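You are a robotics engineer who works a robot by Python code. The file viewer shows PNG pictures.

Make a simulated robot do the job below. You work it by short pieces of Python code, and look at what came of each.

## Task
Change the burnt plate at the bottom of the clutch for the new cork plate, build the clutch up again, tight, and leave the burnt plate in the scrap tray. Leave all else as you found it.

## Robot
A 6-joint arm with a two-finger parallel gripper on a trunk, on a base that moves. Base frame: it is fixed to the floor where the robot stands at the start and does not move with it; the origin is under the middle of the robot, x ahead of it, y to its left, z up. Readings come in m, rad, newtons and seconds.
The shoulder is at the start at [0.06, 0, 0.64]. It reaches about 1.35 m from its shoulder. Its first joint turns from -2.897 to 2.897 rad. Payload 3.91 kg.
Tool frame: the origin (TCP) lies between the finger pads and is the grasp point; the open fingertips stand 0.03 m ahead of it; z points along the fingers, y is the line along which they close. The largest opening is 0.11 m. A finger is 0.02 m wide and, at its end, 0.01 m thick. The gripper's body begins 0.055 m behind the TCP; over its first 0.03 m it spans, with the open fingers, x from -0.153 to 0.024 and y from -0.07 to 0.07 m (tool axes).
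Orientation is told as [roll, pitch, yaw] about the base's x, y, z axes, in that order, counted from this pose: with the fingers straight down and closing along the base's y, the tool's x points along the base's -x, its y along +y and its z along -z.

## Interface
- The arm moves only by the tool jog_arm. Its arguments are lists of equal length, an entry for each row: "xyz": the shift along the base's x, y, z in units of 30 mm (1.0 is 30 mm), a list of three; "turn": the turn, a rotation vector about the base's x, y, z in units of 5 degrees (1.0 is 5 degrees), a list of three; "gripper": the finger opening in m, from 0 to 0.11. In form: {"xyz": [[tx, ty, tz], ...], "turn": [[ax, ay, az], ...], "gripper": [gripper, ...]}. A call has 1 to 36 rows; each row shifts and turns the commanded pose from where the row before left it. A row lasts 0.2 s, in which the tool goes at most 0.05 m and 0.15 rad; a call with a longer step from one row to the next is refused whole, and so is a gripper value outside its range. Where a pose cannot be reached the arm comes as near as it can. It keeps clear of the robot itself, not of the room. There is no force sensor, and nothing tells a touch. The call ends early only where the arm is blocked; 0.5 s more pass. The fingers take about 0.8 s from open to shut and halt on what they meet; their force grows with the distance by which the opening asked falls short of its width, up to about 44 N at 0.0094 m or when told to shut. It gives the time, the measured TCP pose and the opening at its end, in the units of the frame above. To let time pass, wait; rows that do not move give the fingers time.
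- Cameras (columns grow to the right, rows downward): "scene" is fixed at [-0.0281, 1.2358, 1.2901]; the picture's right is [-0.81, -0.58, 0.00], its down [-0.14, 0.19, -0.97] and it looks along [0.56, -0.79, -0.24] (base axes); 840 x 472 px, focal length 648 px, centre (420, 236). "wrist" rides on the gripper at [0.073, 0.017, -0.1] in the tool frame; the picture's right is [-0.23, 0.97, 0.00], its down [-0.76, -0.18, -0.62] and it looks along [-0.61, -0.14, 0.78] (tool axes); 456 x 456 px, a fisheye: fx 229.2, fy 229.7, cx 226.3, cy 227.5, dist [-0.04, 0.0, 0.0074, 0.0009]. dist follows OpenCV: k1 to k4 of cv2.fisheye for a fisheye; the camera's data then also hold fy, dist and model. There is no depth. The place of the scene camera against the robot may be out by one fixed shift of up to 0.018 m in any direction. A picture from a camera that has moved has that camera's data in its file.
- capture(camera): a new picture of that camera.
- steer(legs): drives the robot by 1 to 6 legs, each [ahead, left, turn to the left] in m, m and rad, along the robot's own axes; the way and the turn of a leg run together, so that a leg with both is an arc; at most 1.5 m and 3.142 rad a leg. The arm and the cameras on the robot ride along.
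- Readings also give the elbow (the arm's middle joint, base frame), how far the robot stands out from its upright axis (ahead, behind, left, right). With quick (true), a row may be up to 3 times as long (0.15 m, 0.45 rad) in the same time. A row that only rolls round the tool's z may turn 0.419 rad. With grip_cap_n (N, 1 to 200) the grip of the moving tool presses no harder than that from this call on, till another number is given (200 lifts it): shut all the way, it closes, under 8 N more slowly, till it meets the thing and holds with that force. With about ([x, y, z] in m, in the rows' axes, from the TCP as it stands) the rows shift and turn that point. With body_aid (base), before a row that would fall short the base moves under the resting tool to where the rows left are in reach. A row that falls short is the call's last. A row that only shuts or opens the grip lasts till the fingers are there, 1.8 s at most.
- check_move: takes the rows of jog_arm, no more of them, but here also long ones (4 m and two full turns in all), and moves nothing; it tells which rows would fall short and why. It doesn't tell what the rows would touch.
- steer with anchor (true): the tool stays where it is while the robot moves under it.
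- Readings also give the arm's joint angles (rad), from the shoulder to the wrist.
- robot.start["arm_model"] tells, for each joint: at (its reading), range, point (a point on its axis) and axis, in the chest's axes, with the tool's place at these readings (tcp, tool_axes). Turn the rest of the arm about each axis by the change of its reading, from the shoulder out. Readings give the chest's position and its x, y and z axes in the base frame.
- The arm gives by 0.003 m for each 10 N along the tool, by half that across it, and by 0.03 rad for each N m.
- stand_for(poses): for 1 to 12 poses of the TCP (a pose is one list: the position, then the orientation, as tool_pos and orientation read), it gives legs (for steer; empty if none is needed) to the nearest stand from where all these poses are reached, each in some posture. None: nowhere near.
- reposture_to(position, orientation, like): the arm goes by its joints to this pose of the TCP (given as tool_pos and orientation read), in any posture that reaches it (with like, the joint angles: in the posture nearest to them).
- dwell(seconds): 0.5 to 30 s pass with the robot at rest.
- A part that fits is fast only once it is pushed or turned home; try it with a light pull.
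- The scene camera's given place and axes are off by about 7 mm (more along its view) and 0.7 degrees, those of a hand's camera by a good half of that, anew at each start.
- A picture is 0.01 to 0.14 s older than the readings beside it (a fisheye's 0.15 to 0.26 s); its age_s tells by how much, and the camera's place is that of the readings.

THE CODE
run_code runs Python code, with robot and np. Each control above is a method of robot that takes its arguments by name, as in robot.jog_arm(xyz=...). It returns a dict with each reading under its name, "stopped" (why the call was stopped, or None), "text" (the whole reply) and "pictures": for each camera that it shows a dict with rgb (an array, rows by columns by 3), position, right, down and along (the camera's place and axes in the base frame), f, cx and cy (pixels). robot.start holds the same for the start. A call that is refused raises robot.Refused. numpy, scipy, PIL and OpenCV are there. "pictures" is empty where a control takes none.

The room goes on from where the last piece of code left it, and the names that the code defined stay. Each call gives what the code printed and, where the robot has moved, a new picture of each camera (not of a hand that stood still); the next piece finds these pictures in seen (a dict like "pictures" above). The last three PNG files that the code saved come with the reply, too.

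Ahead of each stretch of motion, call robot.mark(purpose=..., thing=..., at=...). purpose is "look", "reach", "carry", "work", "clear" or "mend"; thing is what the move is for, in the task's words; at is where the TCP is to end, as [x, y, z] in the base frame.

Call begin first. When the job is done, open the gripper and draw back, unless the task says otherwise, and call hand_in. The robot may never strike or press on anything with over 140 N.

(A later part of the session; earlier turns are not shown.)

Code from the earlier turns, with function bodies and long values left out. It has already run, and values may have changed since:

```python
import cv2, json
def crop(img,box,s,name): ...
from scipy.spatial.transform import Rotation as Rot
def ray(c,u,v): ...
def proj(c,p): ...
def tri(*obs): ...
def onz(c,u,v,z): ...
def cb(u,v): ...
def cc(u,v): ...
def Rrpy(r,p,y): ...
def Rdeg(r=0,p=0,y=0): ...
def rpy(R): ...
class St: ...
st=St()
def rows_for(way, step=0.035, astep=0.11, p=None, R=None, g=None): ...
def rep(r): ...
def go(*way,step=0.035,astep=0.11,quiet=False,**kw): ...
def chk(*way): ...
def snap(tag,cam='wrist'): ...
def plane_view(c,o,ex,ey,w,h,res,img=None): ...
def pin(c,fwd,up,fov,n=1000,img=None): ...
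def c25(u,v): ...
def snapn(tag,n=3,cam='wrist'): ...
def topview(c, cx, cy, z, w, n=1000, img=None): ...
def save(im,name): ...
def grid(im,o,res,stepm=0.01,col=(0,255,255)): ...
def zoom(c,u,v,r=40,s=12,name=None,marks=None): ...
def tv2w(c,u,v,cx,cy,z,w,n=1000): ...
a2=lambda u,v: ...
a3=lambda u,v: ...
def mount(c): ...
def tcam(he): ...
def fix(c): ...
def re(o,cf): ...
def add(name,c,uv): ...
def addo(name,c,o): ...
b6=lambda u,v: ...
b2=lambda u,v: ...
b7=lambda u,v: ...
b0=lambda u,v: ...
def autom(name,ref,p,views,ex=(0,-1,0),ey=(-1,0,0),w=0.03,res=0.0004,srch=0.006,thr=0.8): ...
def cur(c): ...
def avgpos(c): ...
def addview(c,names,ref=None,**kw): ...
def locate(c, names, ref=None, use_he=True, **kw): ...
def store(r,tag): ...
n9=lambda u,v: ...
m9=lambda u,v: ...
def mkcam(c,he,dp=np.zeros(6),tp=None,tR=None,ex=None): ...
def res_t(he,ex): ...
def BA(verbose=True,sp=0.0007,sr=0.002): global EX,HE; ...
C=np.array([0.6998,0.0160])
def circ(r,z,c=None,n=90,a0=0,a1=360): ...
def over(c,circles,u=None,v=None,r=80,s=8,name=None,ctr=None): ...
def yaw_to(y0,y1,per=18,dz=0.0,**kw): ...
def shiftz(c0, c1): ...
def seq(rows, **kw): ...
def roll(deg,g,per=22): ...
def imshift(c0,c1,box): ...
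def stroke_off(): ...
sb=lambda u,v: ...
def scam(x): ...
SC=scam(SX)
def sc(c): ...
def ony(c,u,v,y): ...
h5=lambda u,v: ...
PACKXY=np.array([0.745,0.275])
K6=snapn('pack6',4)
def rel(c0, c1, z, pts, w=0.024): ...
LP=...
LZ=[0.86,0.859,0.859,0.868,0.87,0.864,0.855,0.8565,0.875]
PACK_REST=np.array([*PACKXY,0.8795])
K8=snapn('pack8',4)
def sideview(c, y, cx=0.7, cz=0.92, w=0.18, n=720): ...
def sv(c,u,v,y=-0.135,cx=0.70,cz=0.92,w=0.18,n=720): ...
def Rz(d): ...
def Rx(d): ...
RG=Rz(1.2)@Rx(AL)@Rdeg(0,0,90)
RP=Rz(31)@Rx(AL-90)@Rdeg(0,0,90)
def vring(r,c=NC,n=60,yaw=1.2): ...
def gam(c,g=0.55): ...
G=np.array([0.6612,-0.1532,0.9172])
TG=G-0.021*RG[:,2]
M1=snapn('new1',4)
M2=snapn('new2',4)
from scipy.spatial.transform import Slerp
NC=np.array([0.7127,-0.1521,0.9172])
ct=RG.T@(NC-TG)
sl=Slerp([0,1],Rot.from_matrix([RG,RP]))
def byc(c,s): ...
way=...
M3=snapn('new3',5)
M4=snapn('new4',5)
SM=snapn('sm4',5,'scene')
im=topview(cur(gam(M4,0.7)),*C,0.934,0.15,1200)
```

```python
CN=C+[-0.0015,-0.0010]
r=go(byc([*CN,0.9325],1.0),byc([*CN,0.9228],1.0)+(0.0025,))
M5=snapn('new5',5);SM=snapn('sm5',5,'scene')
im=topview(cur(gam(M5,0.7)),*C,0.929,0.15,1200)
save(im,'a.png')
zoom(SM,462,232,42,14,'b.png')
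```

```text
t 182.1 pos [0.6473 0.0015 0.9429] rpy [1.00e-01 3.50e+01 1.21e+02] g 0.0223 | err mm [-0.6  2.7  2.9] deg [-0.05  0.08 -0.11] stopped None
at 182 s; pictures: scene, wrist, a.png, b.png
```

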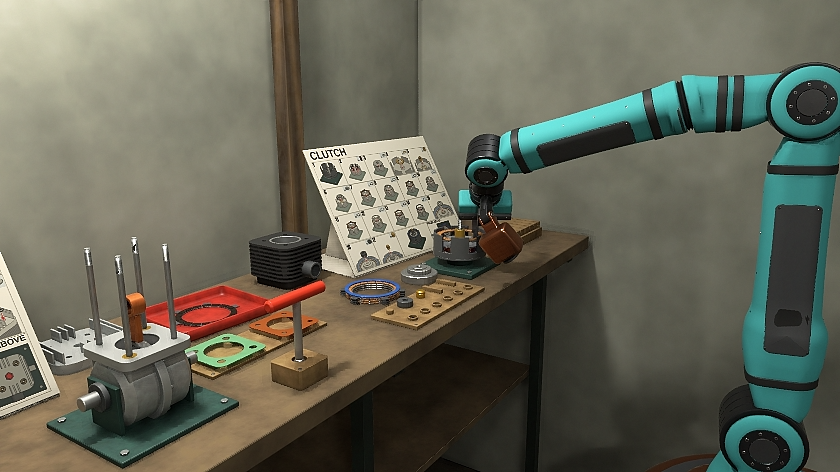

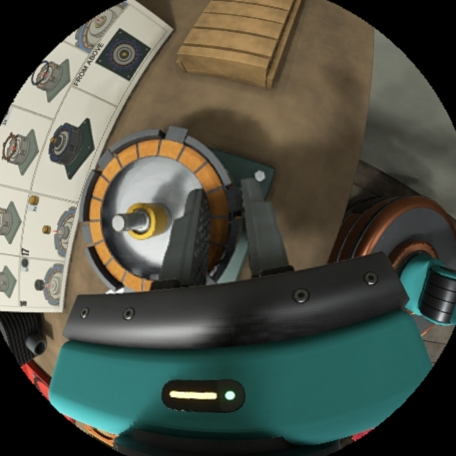

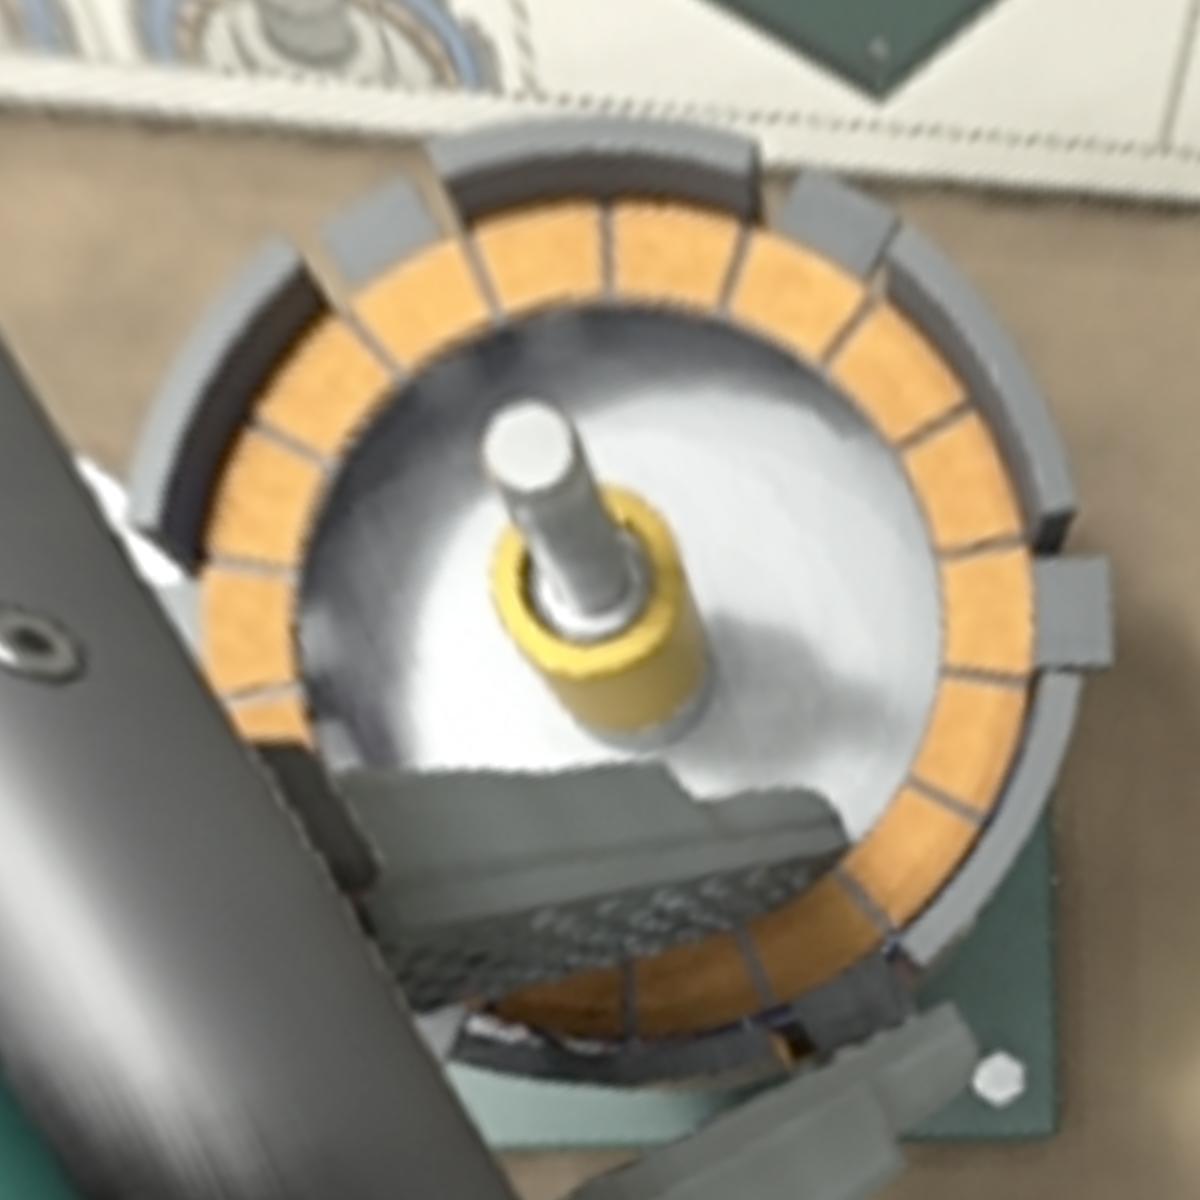

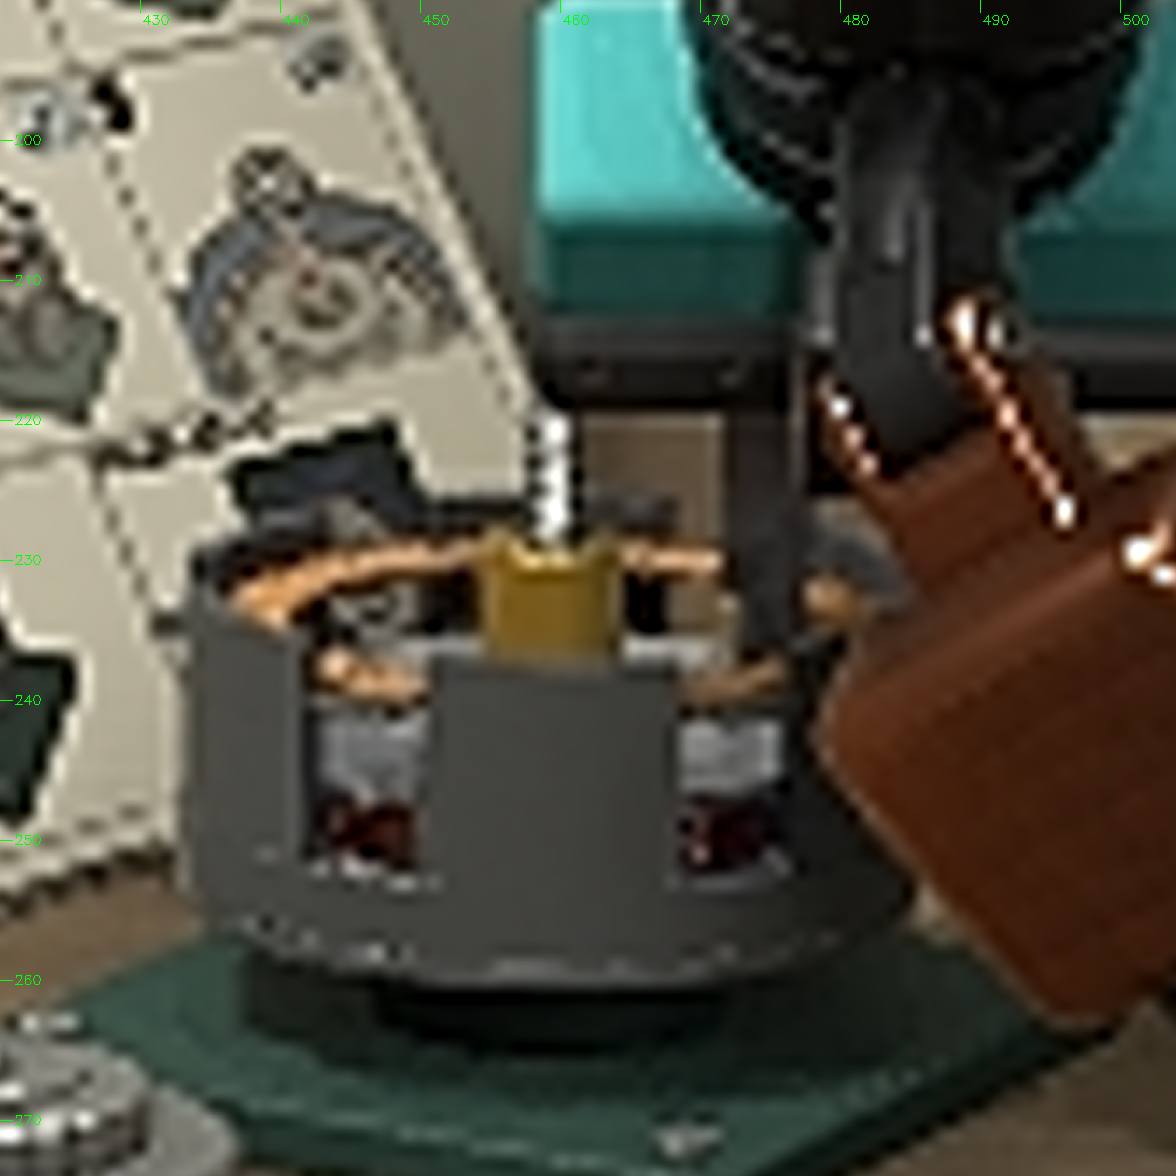

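```python
robot.mark(purpose='clear',thing='new cork plate',at=(st.p+[0,0,0.06]).tolist())
r=go((None,None,0.038))
M6=snapn('new6',5);SM=snapn('sm6',5,'scene')
im=topview(cur(gam(M6,0.7)),*C,0.914,0.16,1200)
save(im,'a.png')
zoom(SM,462,232,42,14,'b.png')
```

```text
t 183.1 pos [0.6475 0.0013 0.9427] rpy [1.000e-01 3.500e+01 1.211e+02] g 0.0383 | err mm [-0.4  2.5  2.7] deg [-0.06  0.08  0.  ] stopped None
at 183 s; pictures: scene, wrist, a.png, b.png
```

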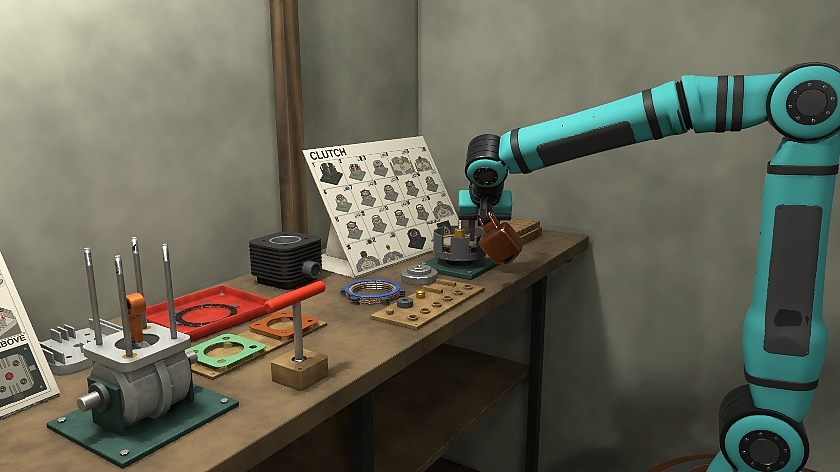

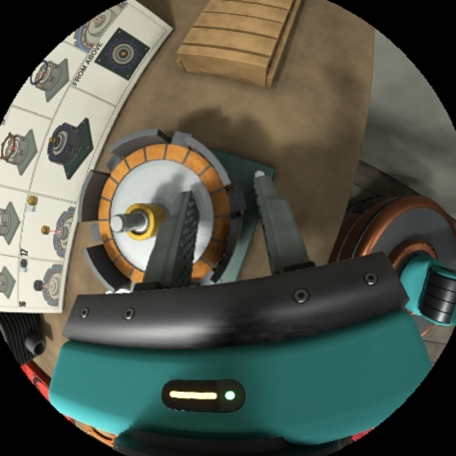

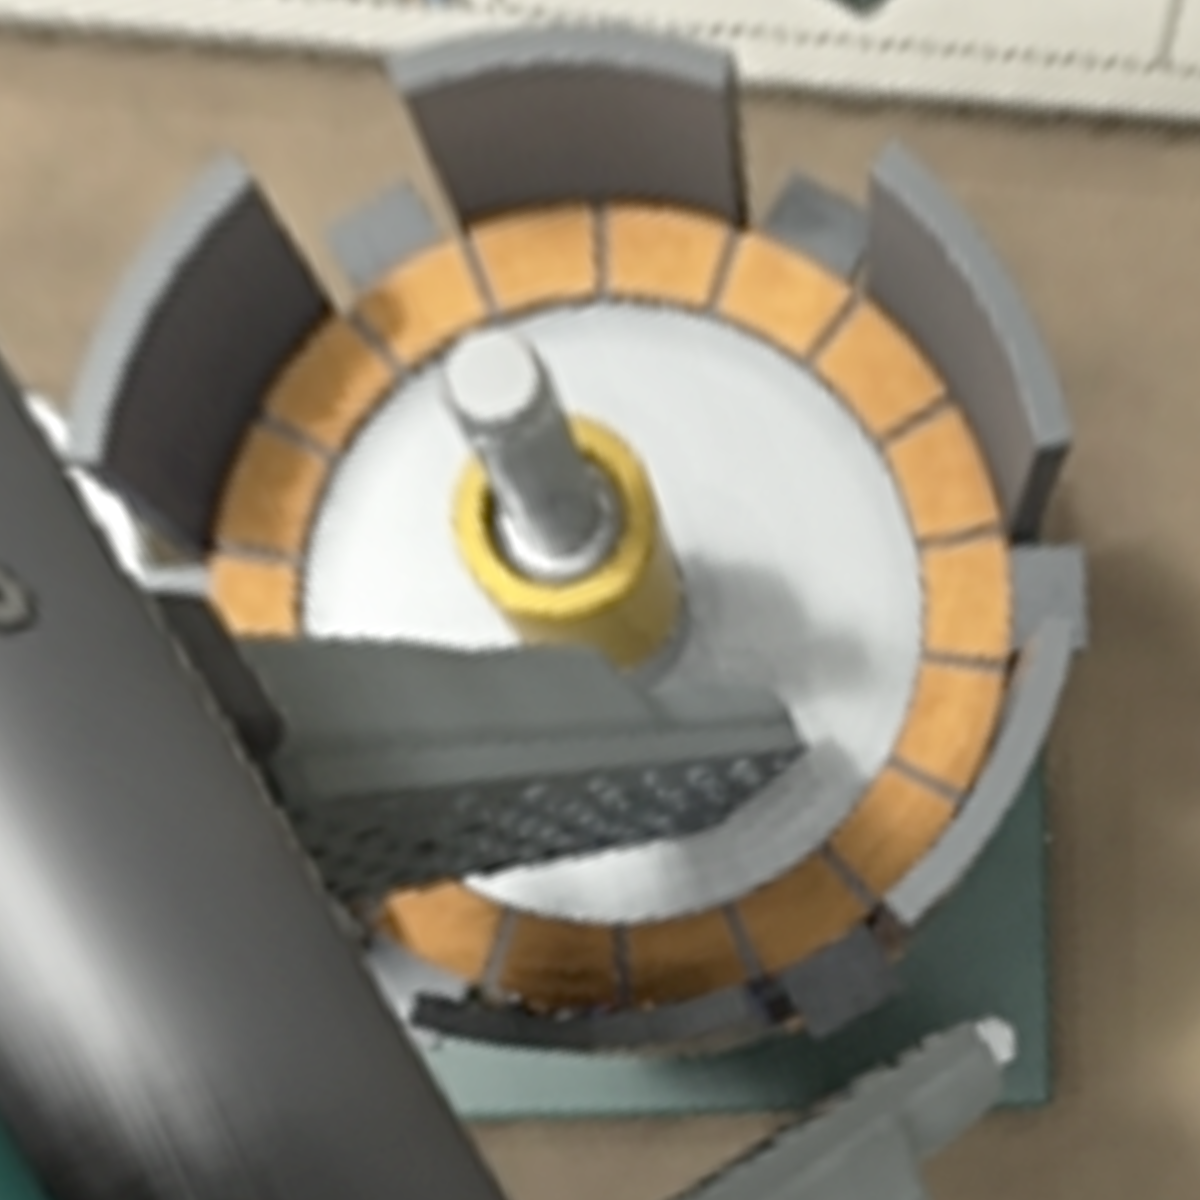

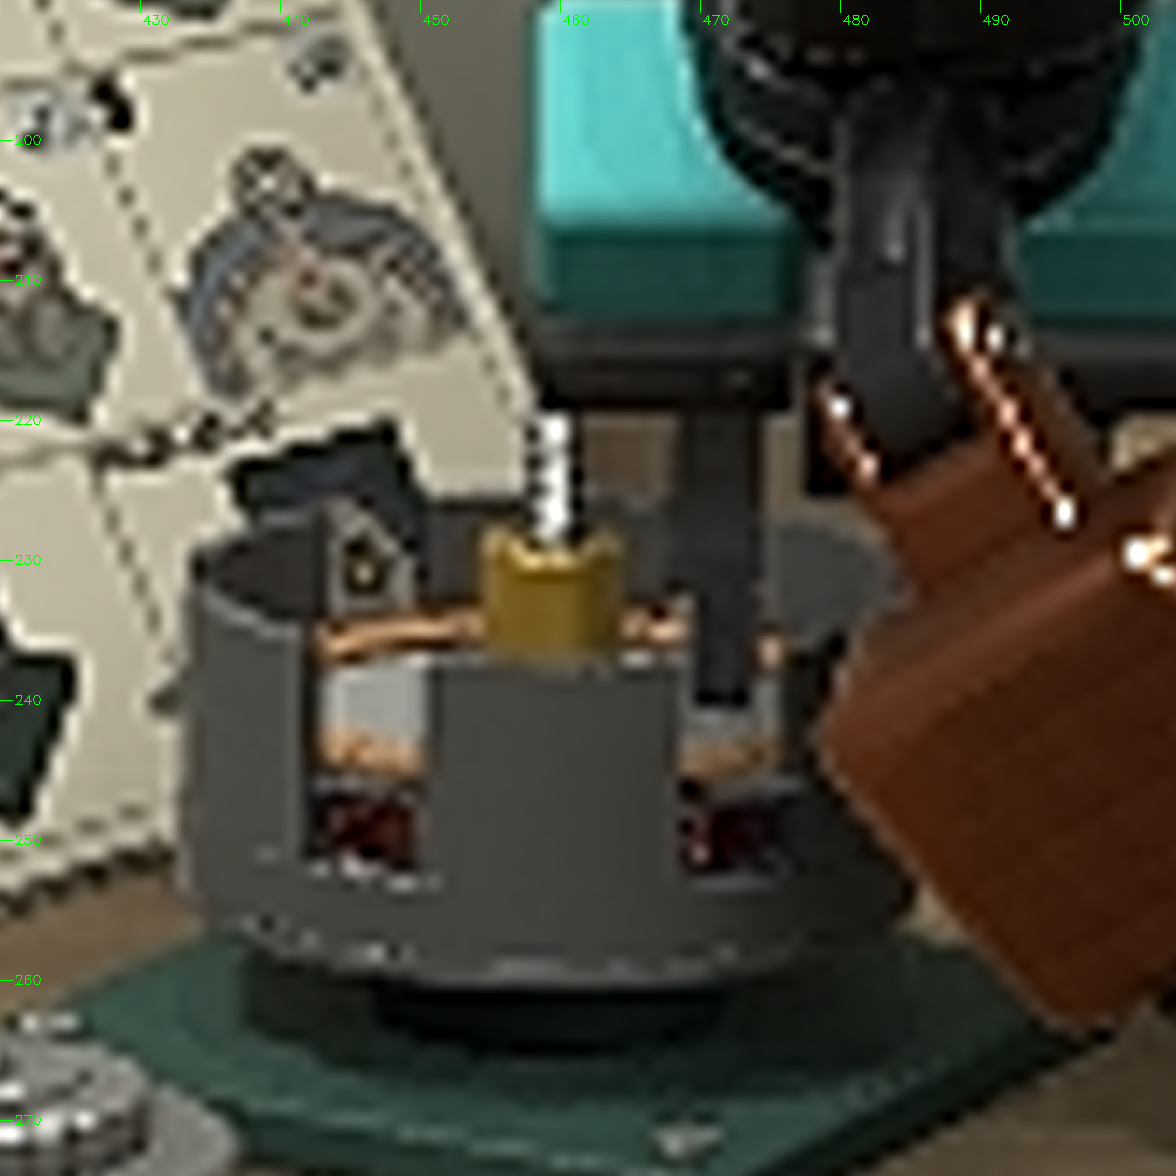

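```python
sl2=Slerp([0,1],Rot.from_matrix([RP,Rdeg(0,0,60)]))
p0=st.p.copy()
go((p0+[0,0,0.03],None,0.038,0.015),quiet=True) if False else None
robot.mark(purpose='reach',thing='plate pack with the blue ring',at=PACK_REST.tolist())
r=go((p0+[0,0,0.03],None,0.038,0.015),(p0+[0,0.01,0.06],sl2(0.05).as_matrix(),0.04),([0.69,0.13,1.0],sl2(0.55).as_matrix(),0.046),([0.738,0.255,0.955],sl2(0.97).as_matrix(),0.048),([*PACKXY,0.912],Rdeg(0,0,60),0.048,0.02),astep=0.12)
Q0=snapn('pk0',5)
im=topview(cur(Q0),*PACKXY,0.8685,0.16,1200)
for rr in (0.047,0.0545): cv2.circle(im,(600,600),int(rr/0.16*1200),(0,255,255),1)
save(im,'a.png')
SQ=snapn('sq',4,'scene');zoom(SQ,462,238,36,16,'b.png')
```

```text
t 187.8 pos [0.7466 0.2776 0.9153] rpy [ 0.2  0.3 60. ] g 0.0472 | err mm [1.6 2.6 3.3] deg [-0.21  0.32  0.05] stopped None
at 188 s; pictures: scene, wrist, a.png, b.png
```

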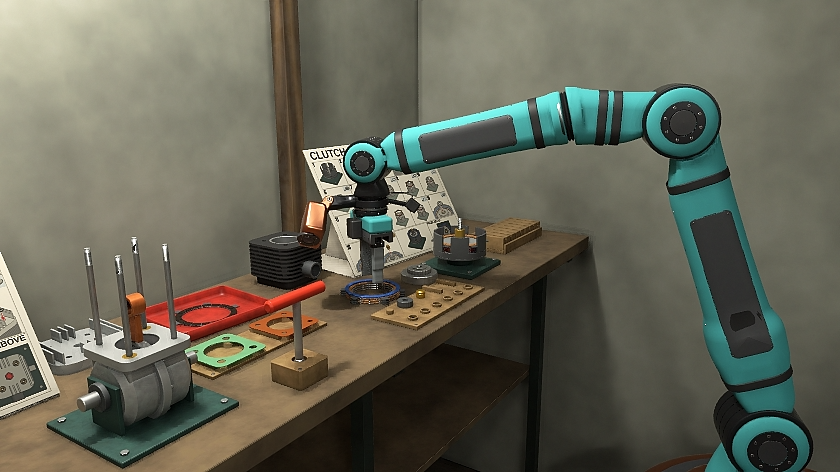

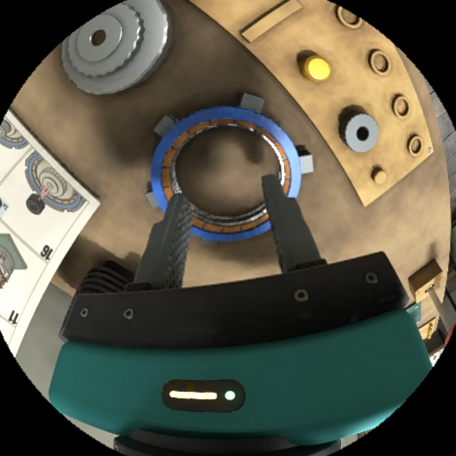

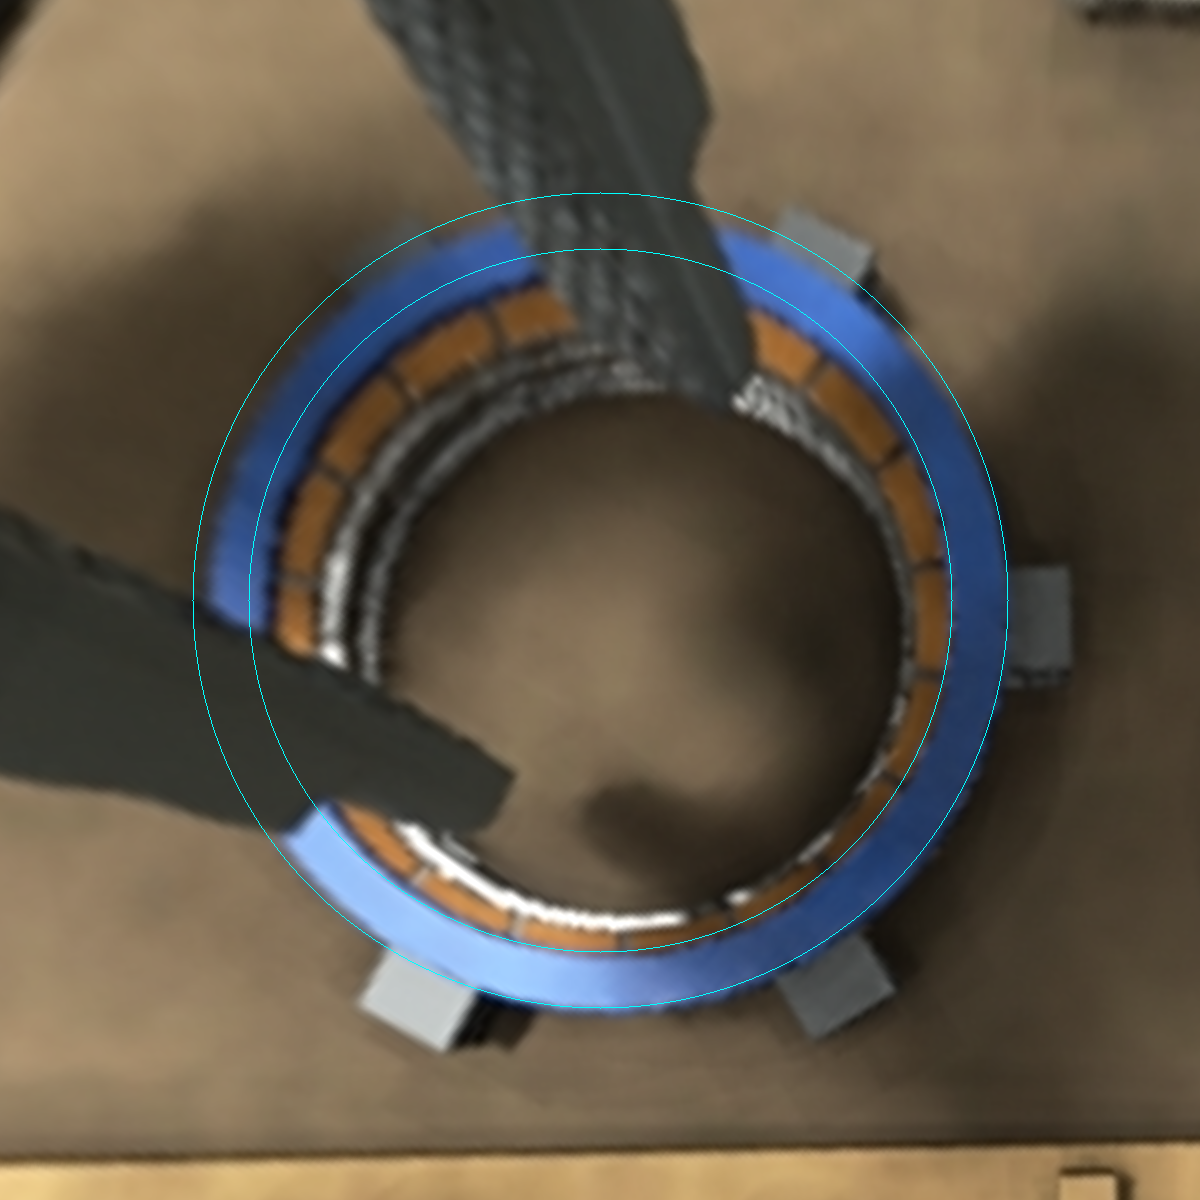

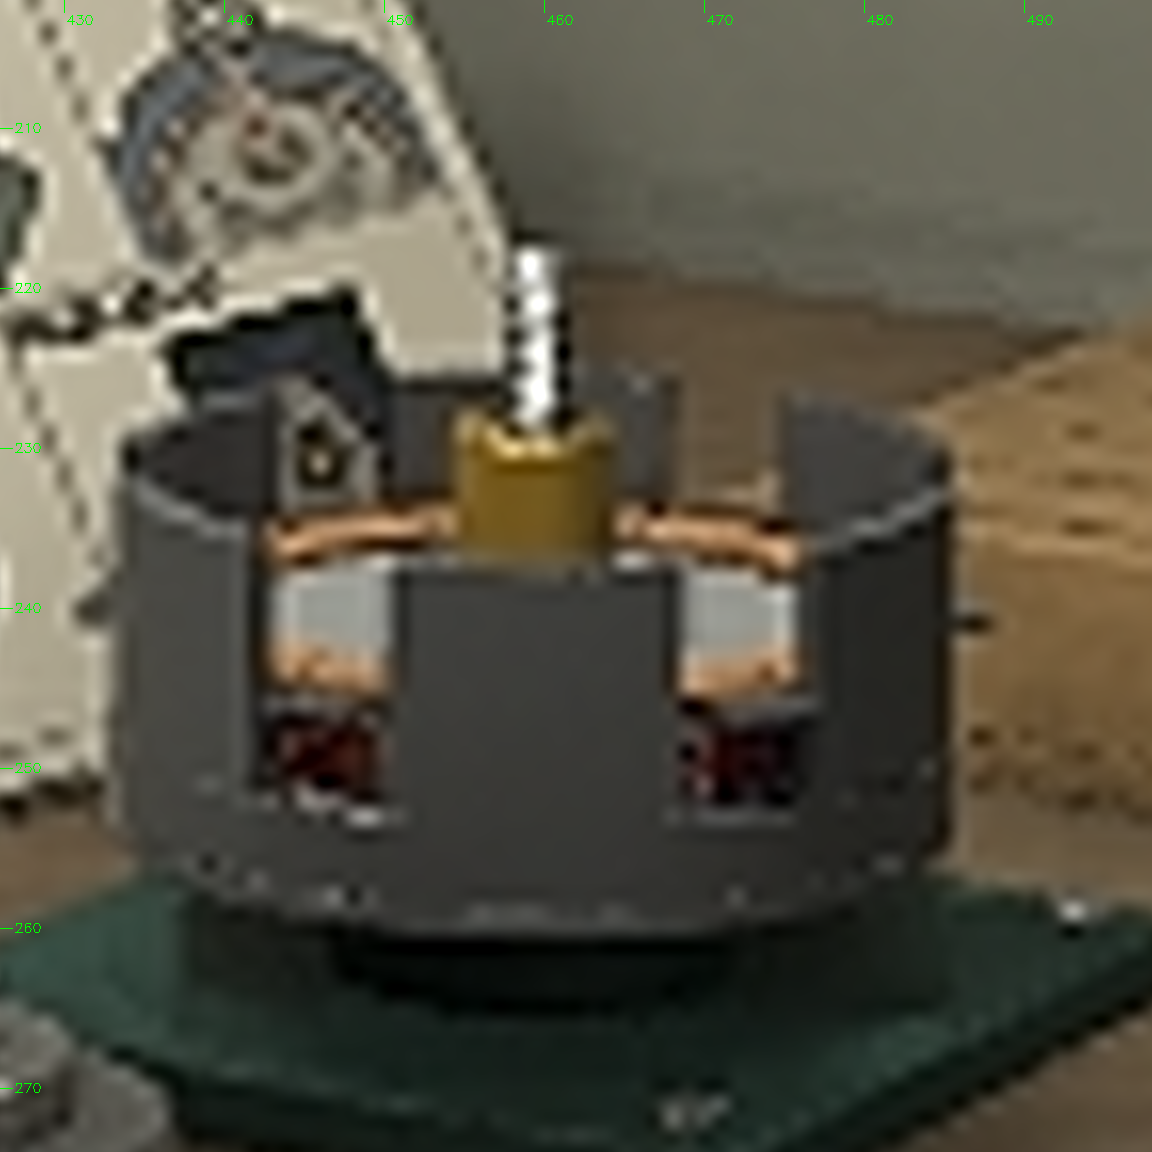

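```python
r=go(([*PACKXY,0.888],None,0.048,0.012),([*PACKXY,0.8785],None,0.048,0.004))
Q1=snapn('pk1',4)
rel(K8,Q1,LZ,LP)
save(np.hstack([zoom(K8,228,190,120,3),zoom(Q1,228,190,120,3)]),'a.png')
```

```text
t 189.3 pos [0.7459 0.2765 0.8804] rpy [ 0.2  0.3 60. ] g 0.0472 | err mm [0.9 1.5 1.9] deg [-0.21  0.32  0.05] stopped None
n 9 moved mm [ 1.51 -1.59  0.7 ] rot [-0.3  0.9 -2.1] cmd [ 0.  0. -1.]
at 189 s; pictures: scene, wrist, a.png
```

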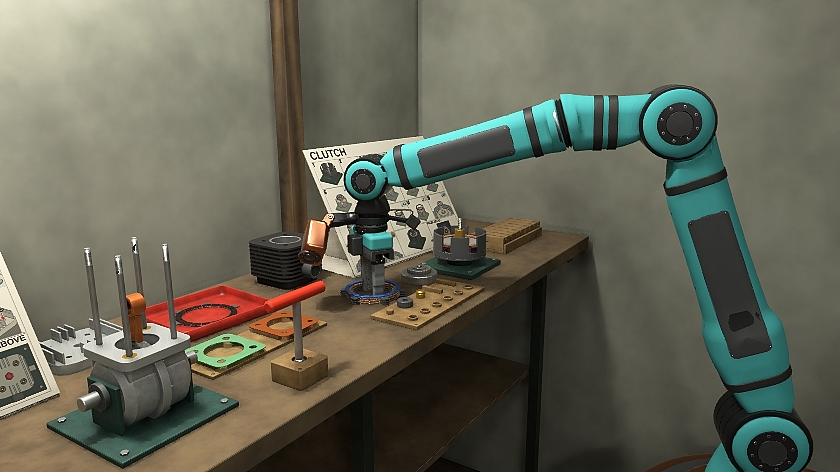

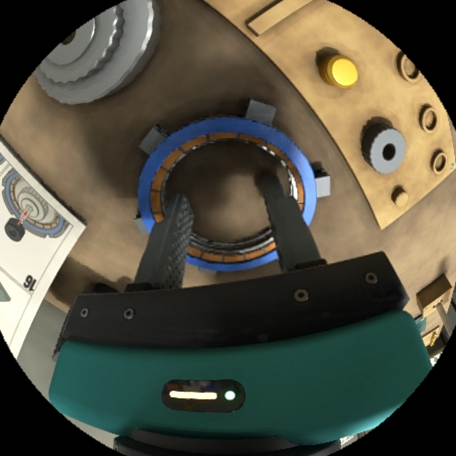

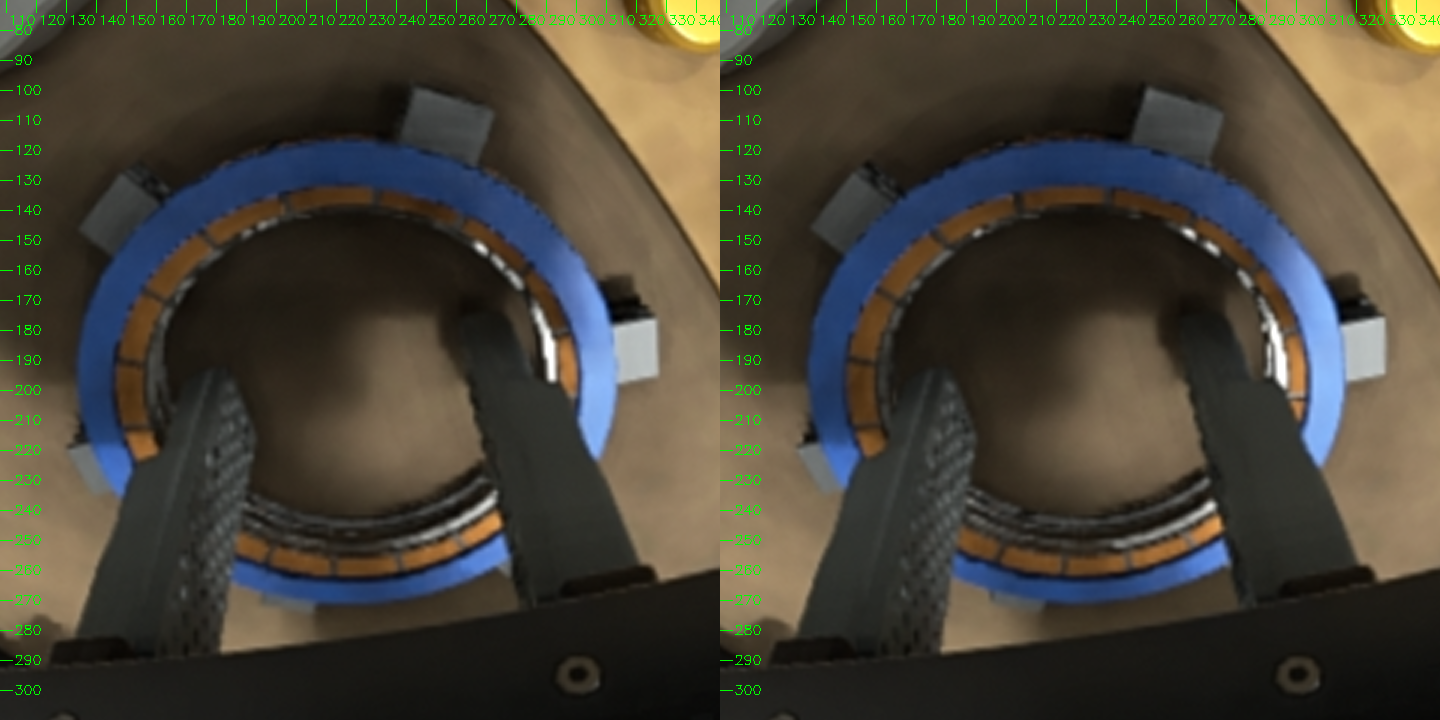

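```python
PX=PACKXY+[-0.0015,0.0016]
r=go(([*PX,0.8785],None,0.048),([*PX,0.877],None,0.052),(None,None,0.074),grip_cap_n=200)
Q2=snapn('pk2',4)
rel(K8,Q2,LZ,LP)
robot.mark(purpose='carry',thing='plate pack with the blue ring',at=[*C,0.943])
r=go(([*PX,0.885],None,None,0.004),([*PX,0.915],None,None,0.01))
Q3=snapn('pk3',5);SQ=snapn('sq3',4,'scene')
save(np.hstack([zoom(K6,228,190,120,3),zoom(Q3,228,190,120,3)]),'a.png')
zoom(SQ,372,282,38,16,'b.png')
```

```text
t 194.8 pos [0.7445 0.2791 0.8801] rpy [ 0.1  0.3 60. ] g 0.0605 | err mm [1.  2.5 3.1] deg [-0.24  0.27  0.05] stopped None
n 9 moved mm [-0.2   0.32 -0.49] rot [-0.4 -0.1 -2.4] cmd [-1.5  1.6 -2.5]
t 197.2 pos [0.7457 0.2792 0.9161] rpy [ 0.2  0.3 60. ] g 0.0605 | err mm [2.2 2.6 1.1] deg [-0.21  0.32  0.05] stopped None
at 199 s; pictures: scene, wrist, a.png, b.png
```

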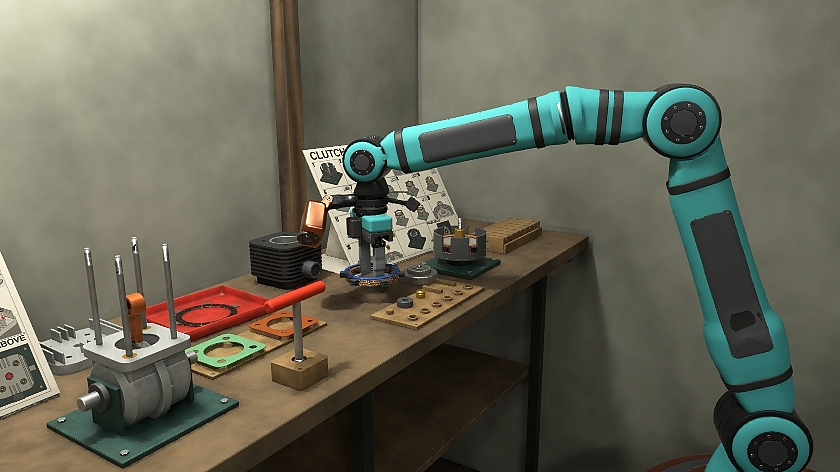

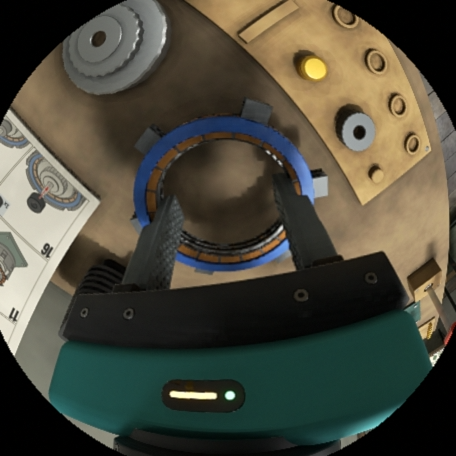

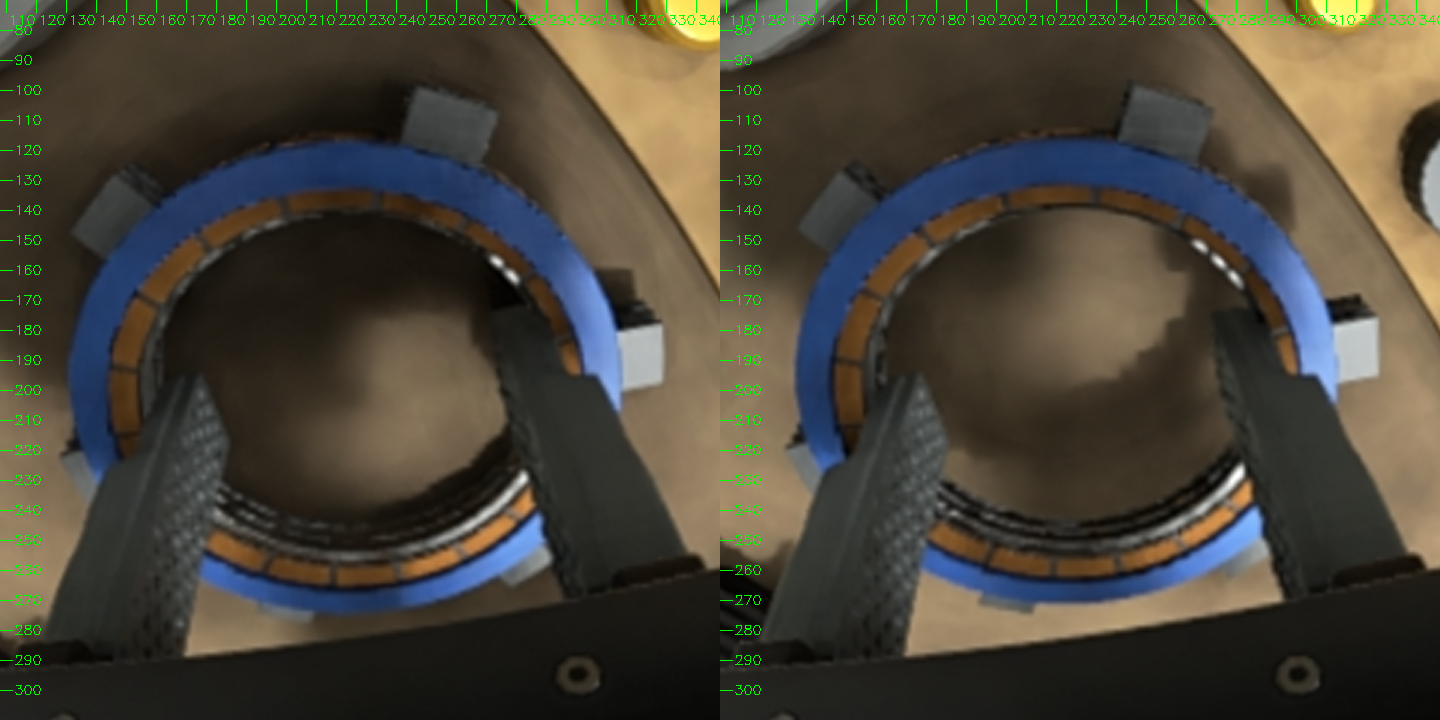

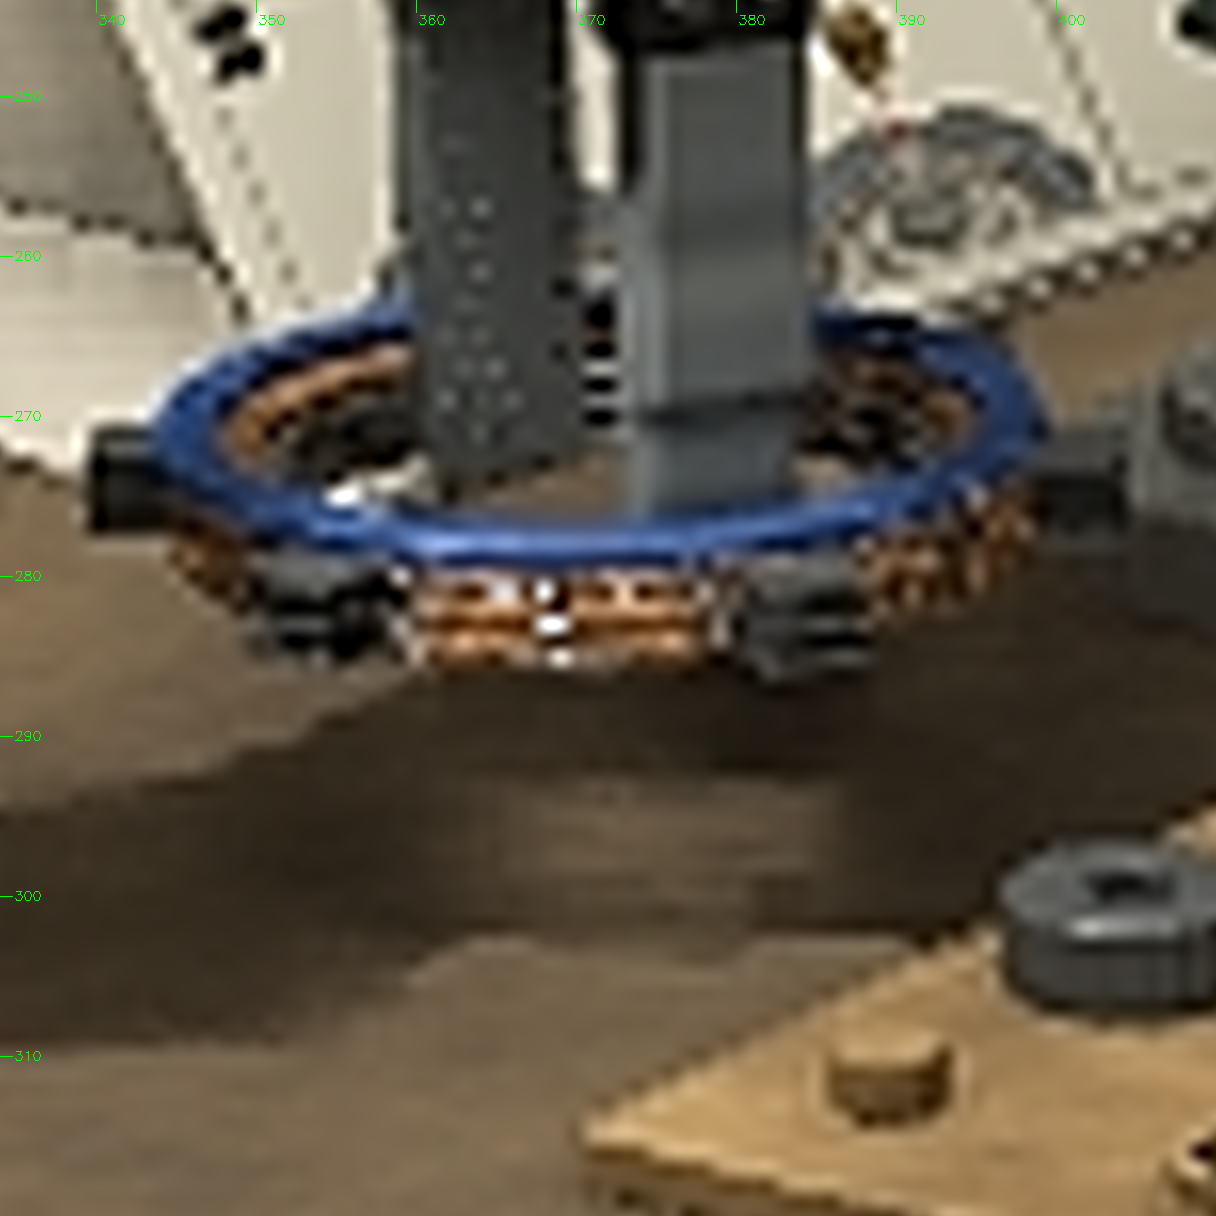

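```python
r=go(([0.742,0.268,0.935],None,None,0.012),([0.735,0.225,0.975],None,None,0.02),([0.712,0.09,1.006],None,None,0.022),([0.701,0.026,1.006],None,None,0.017),([*C,1.0],None,None,0.007),([*C,0.975],None,None,0.009),([*C,0.9645],None,None,0.005))
Q4=snapn('pk4',5);SQ=snapn('sq4',4,'scene')
CL=[(0.6428,-0.043),(0.632,-0.054),(0.6668,0.1366),(0.5975,0.1541),(0.5969,0.194),(0.6246,0.2097),(0.667,-0.137),(0.80,-0.16),(0.86,-0.10),(0.86,0.0)]
zoom(Q4,228,185,115,6,'a.png');zoom(SQ,460,232,38,16,'b.png')
im=topview(cur(gam(Q4,0.7)),*C,0.933,0.16,1200)
for rr in (0.056,0.060): cv2.circle(im,(600,600),int(rr/0.16*1200),(0,255,255),1)
save(im,'c.png')
```

```text
t 206.3 pos [0.7008 0.0172 0.9667] rpy [ 0.3  0.2 60. ] g 0.0608 | err mm [1.  1.2 2.2] deg [-0.06  0.36  0.05] stopped None
at 208 s; pictures: scene, wrist, a.png, b.png, c.png
```

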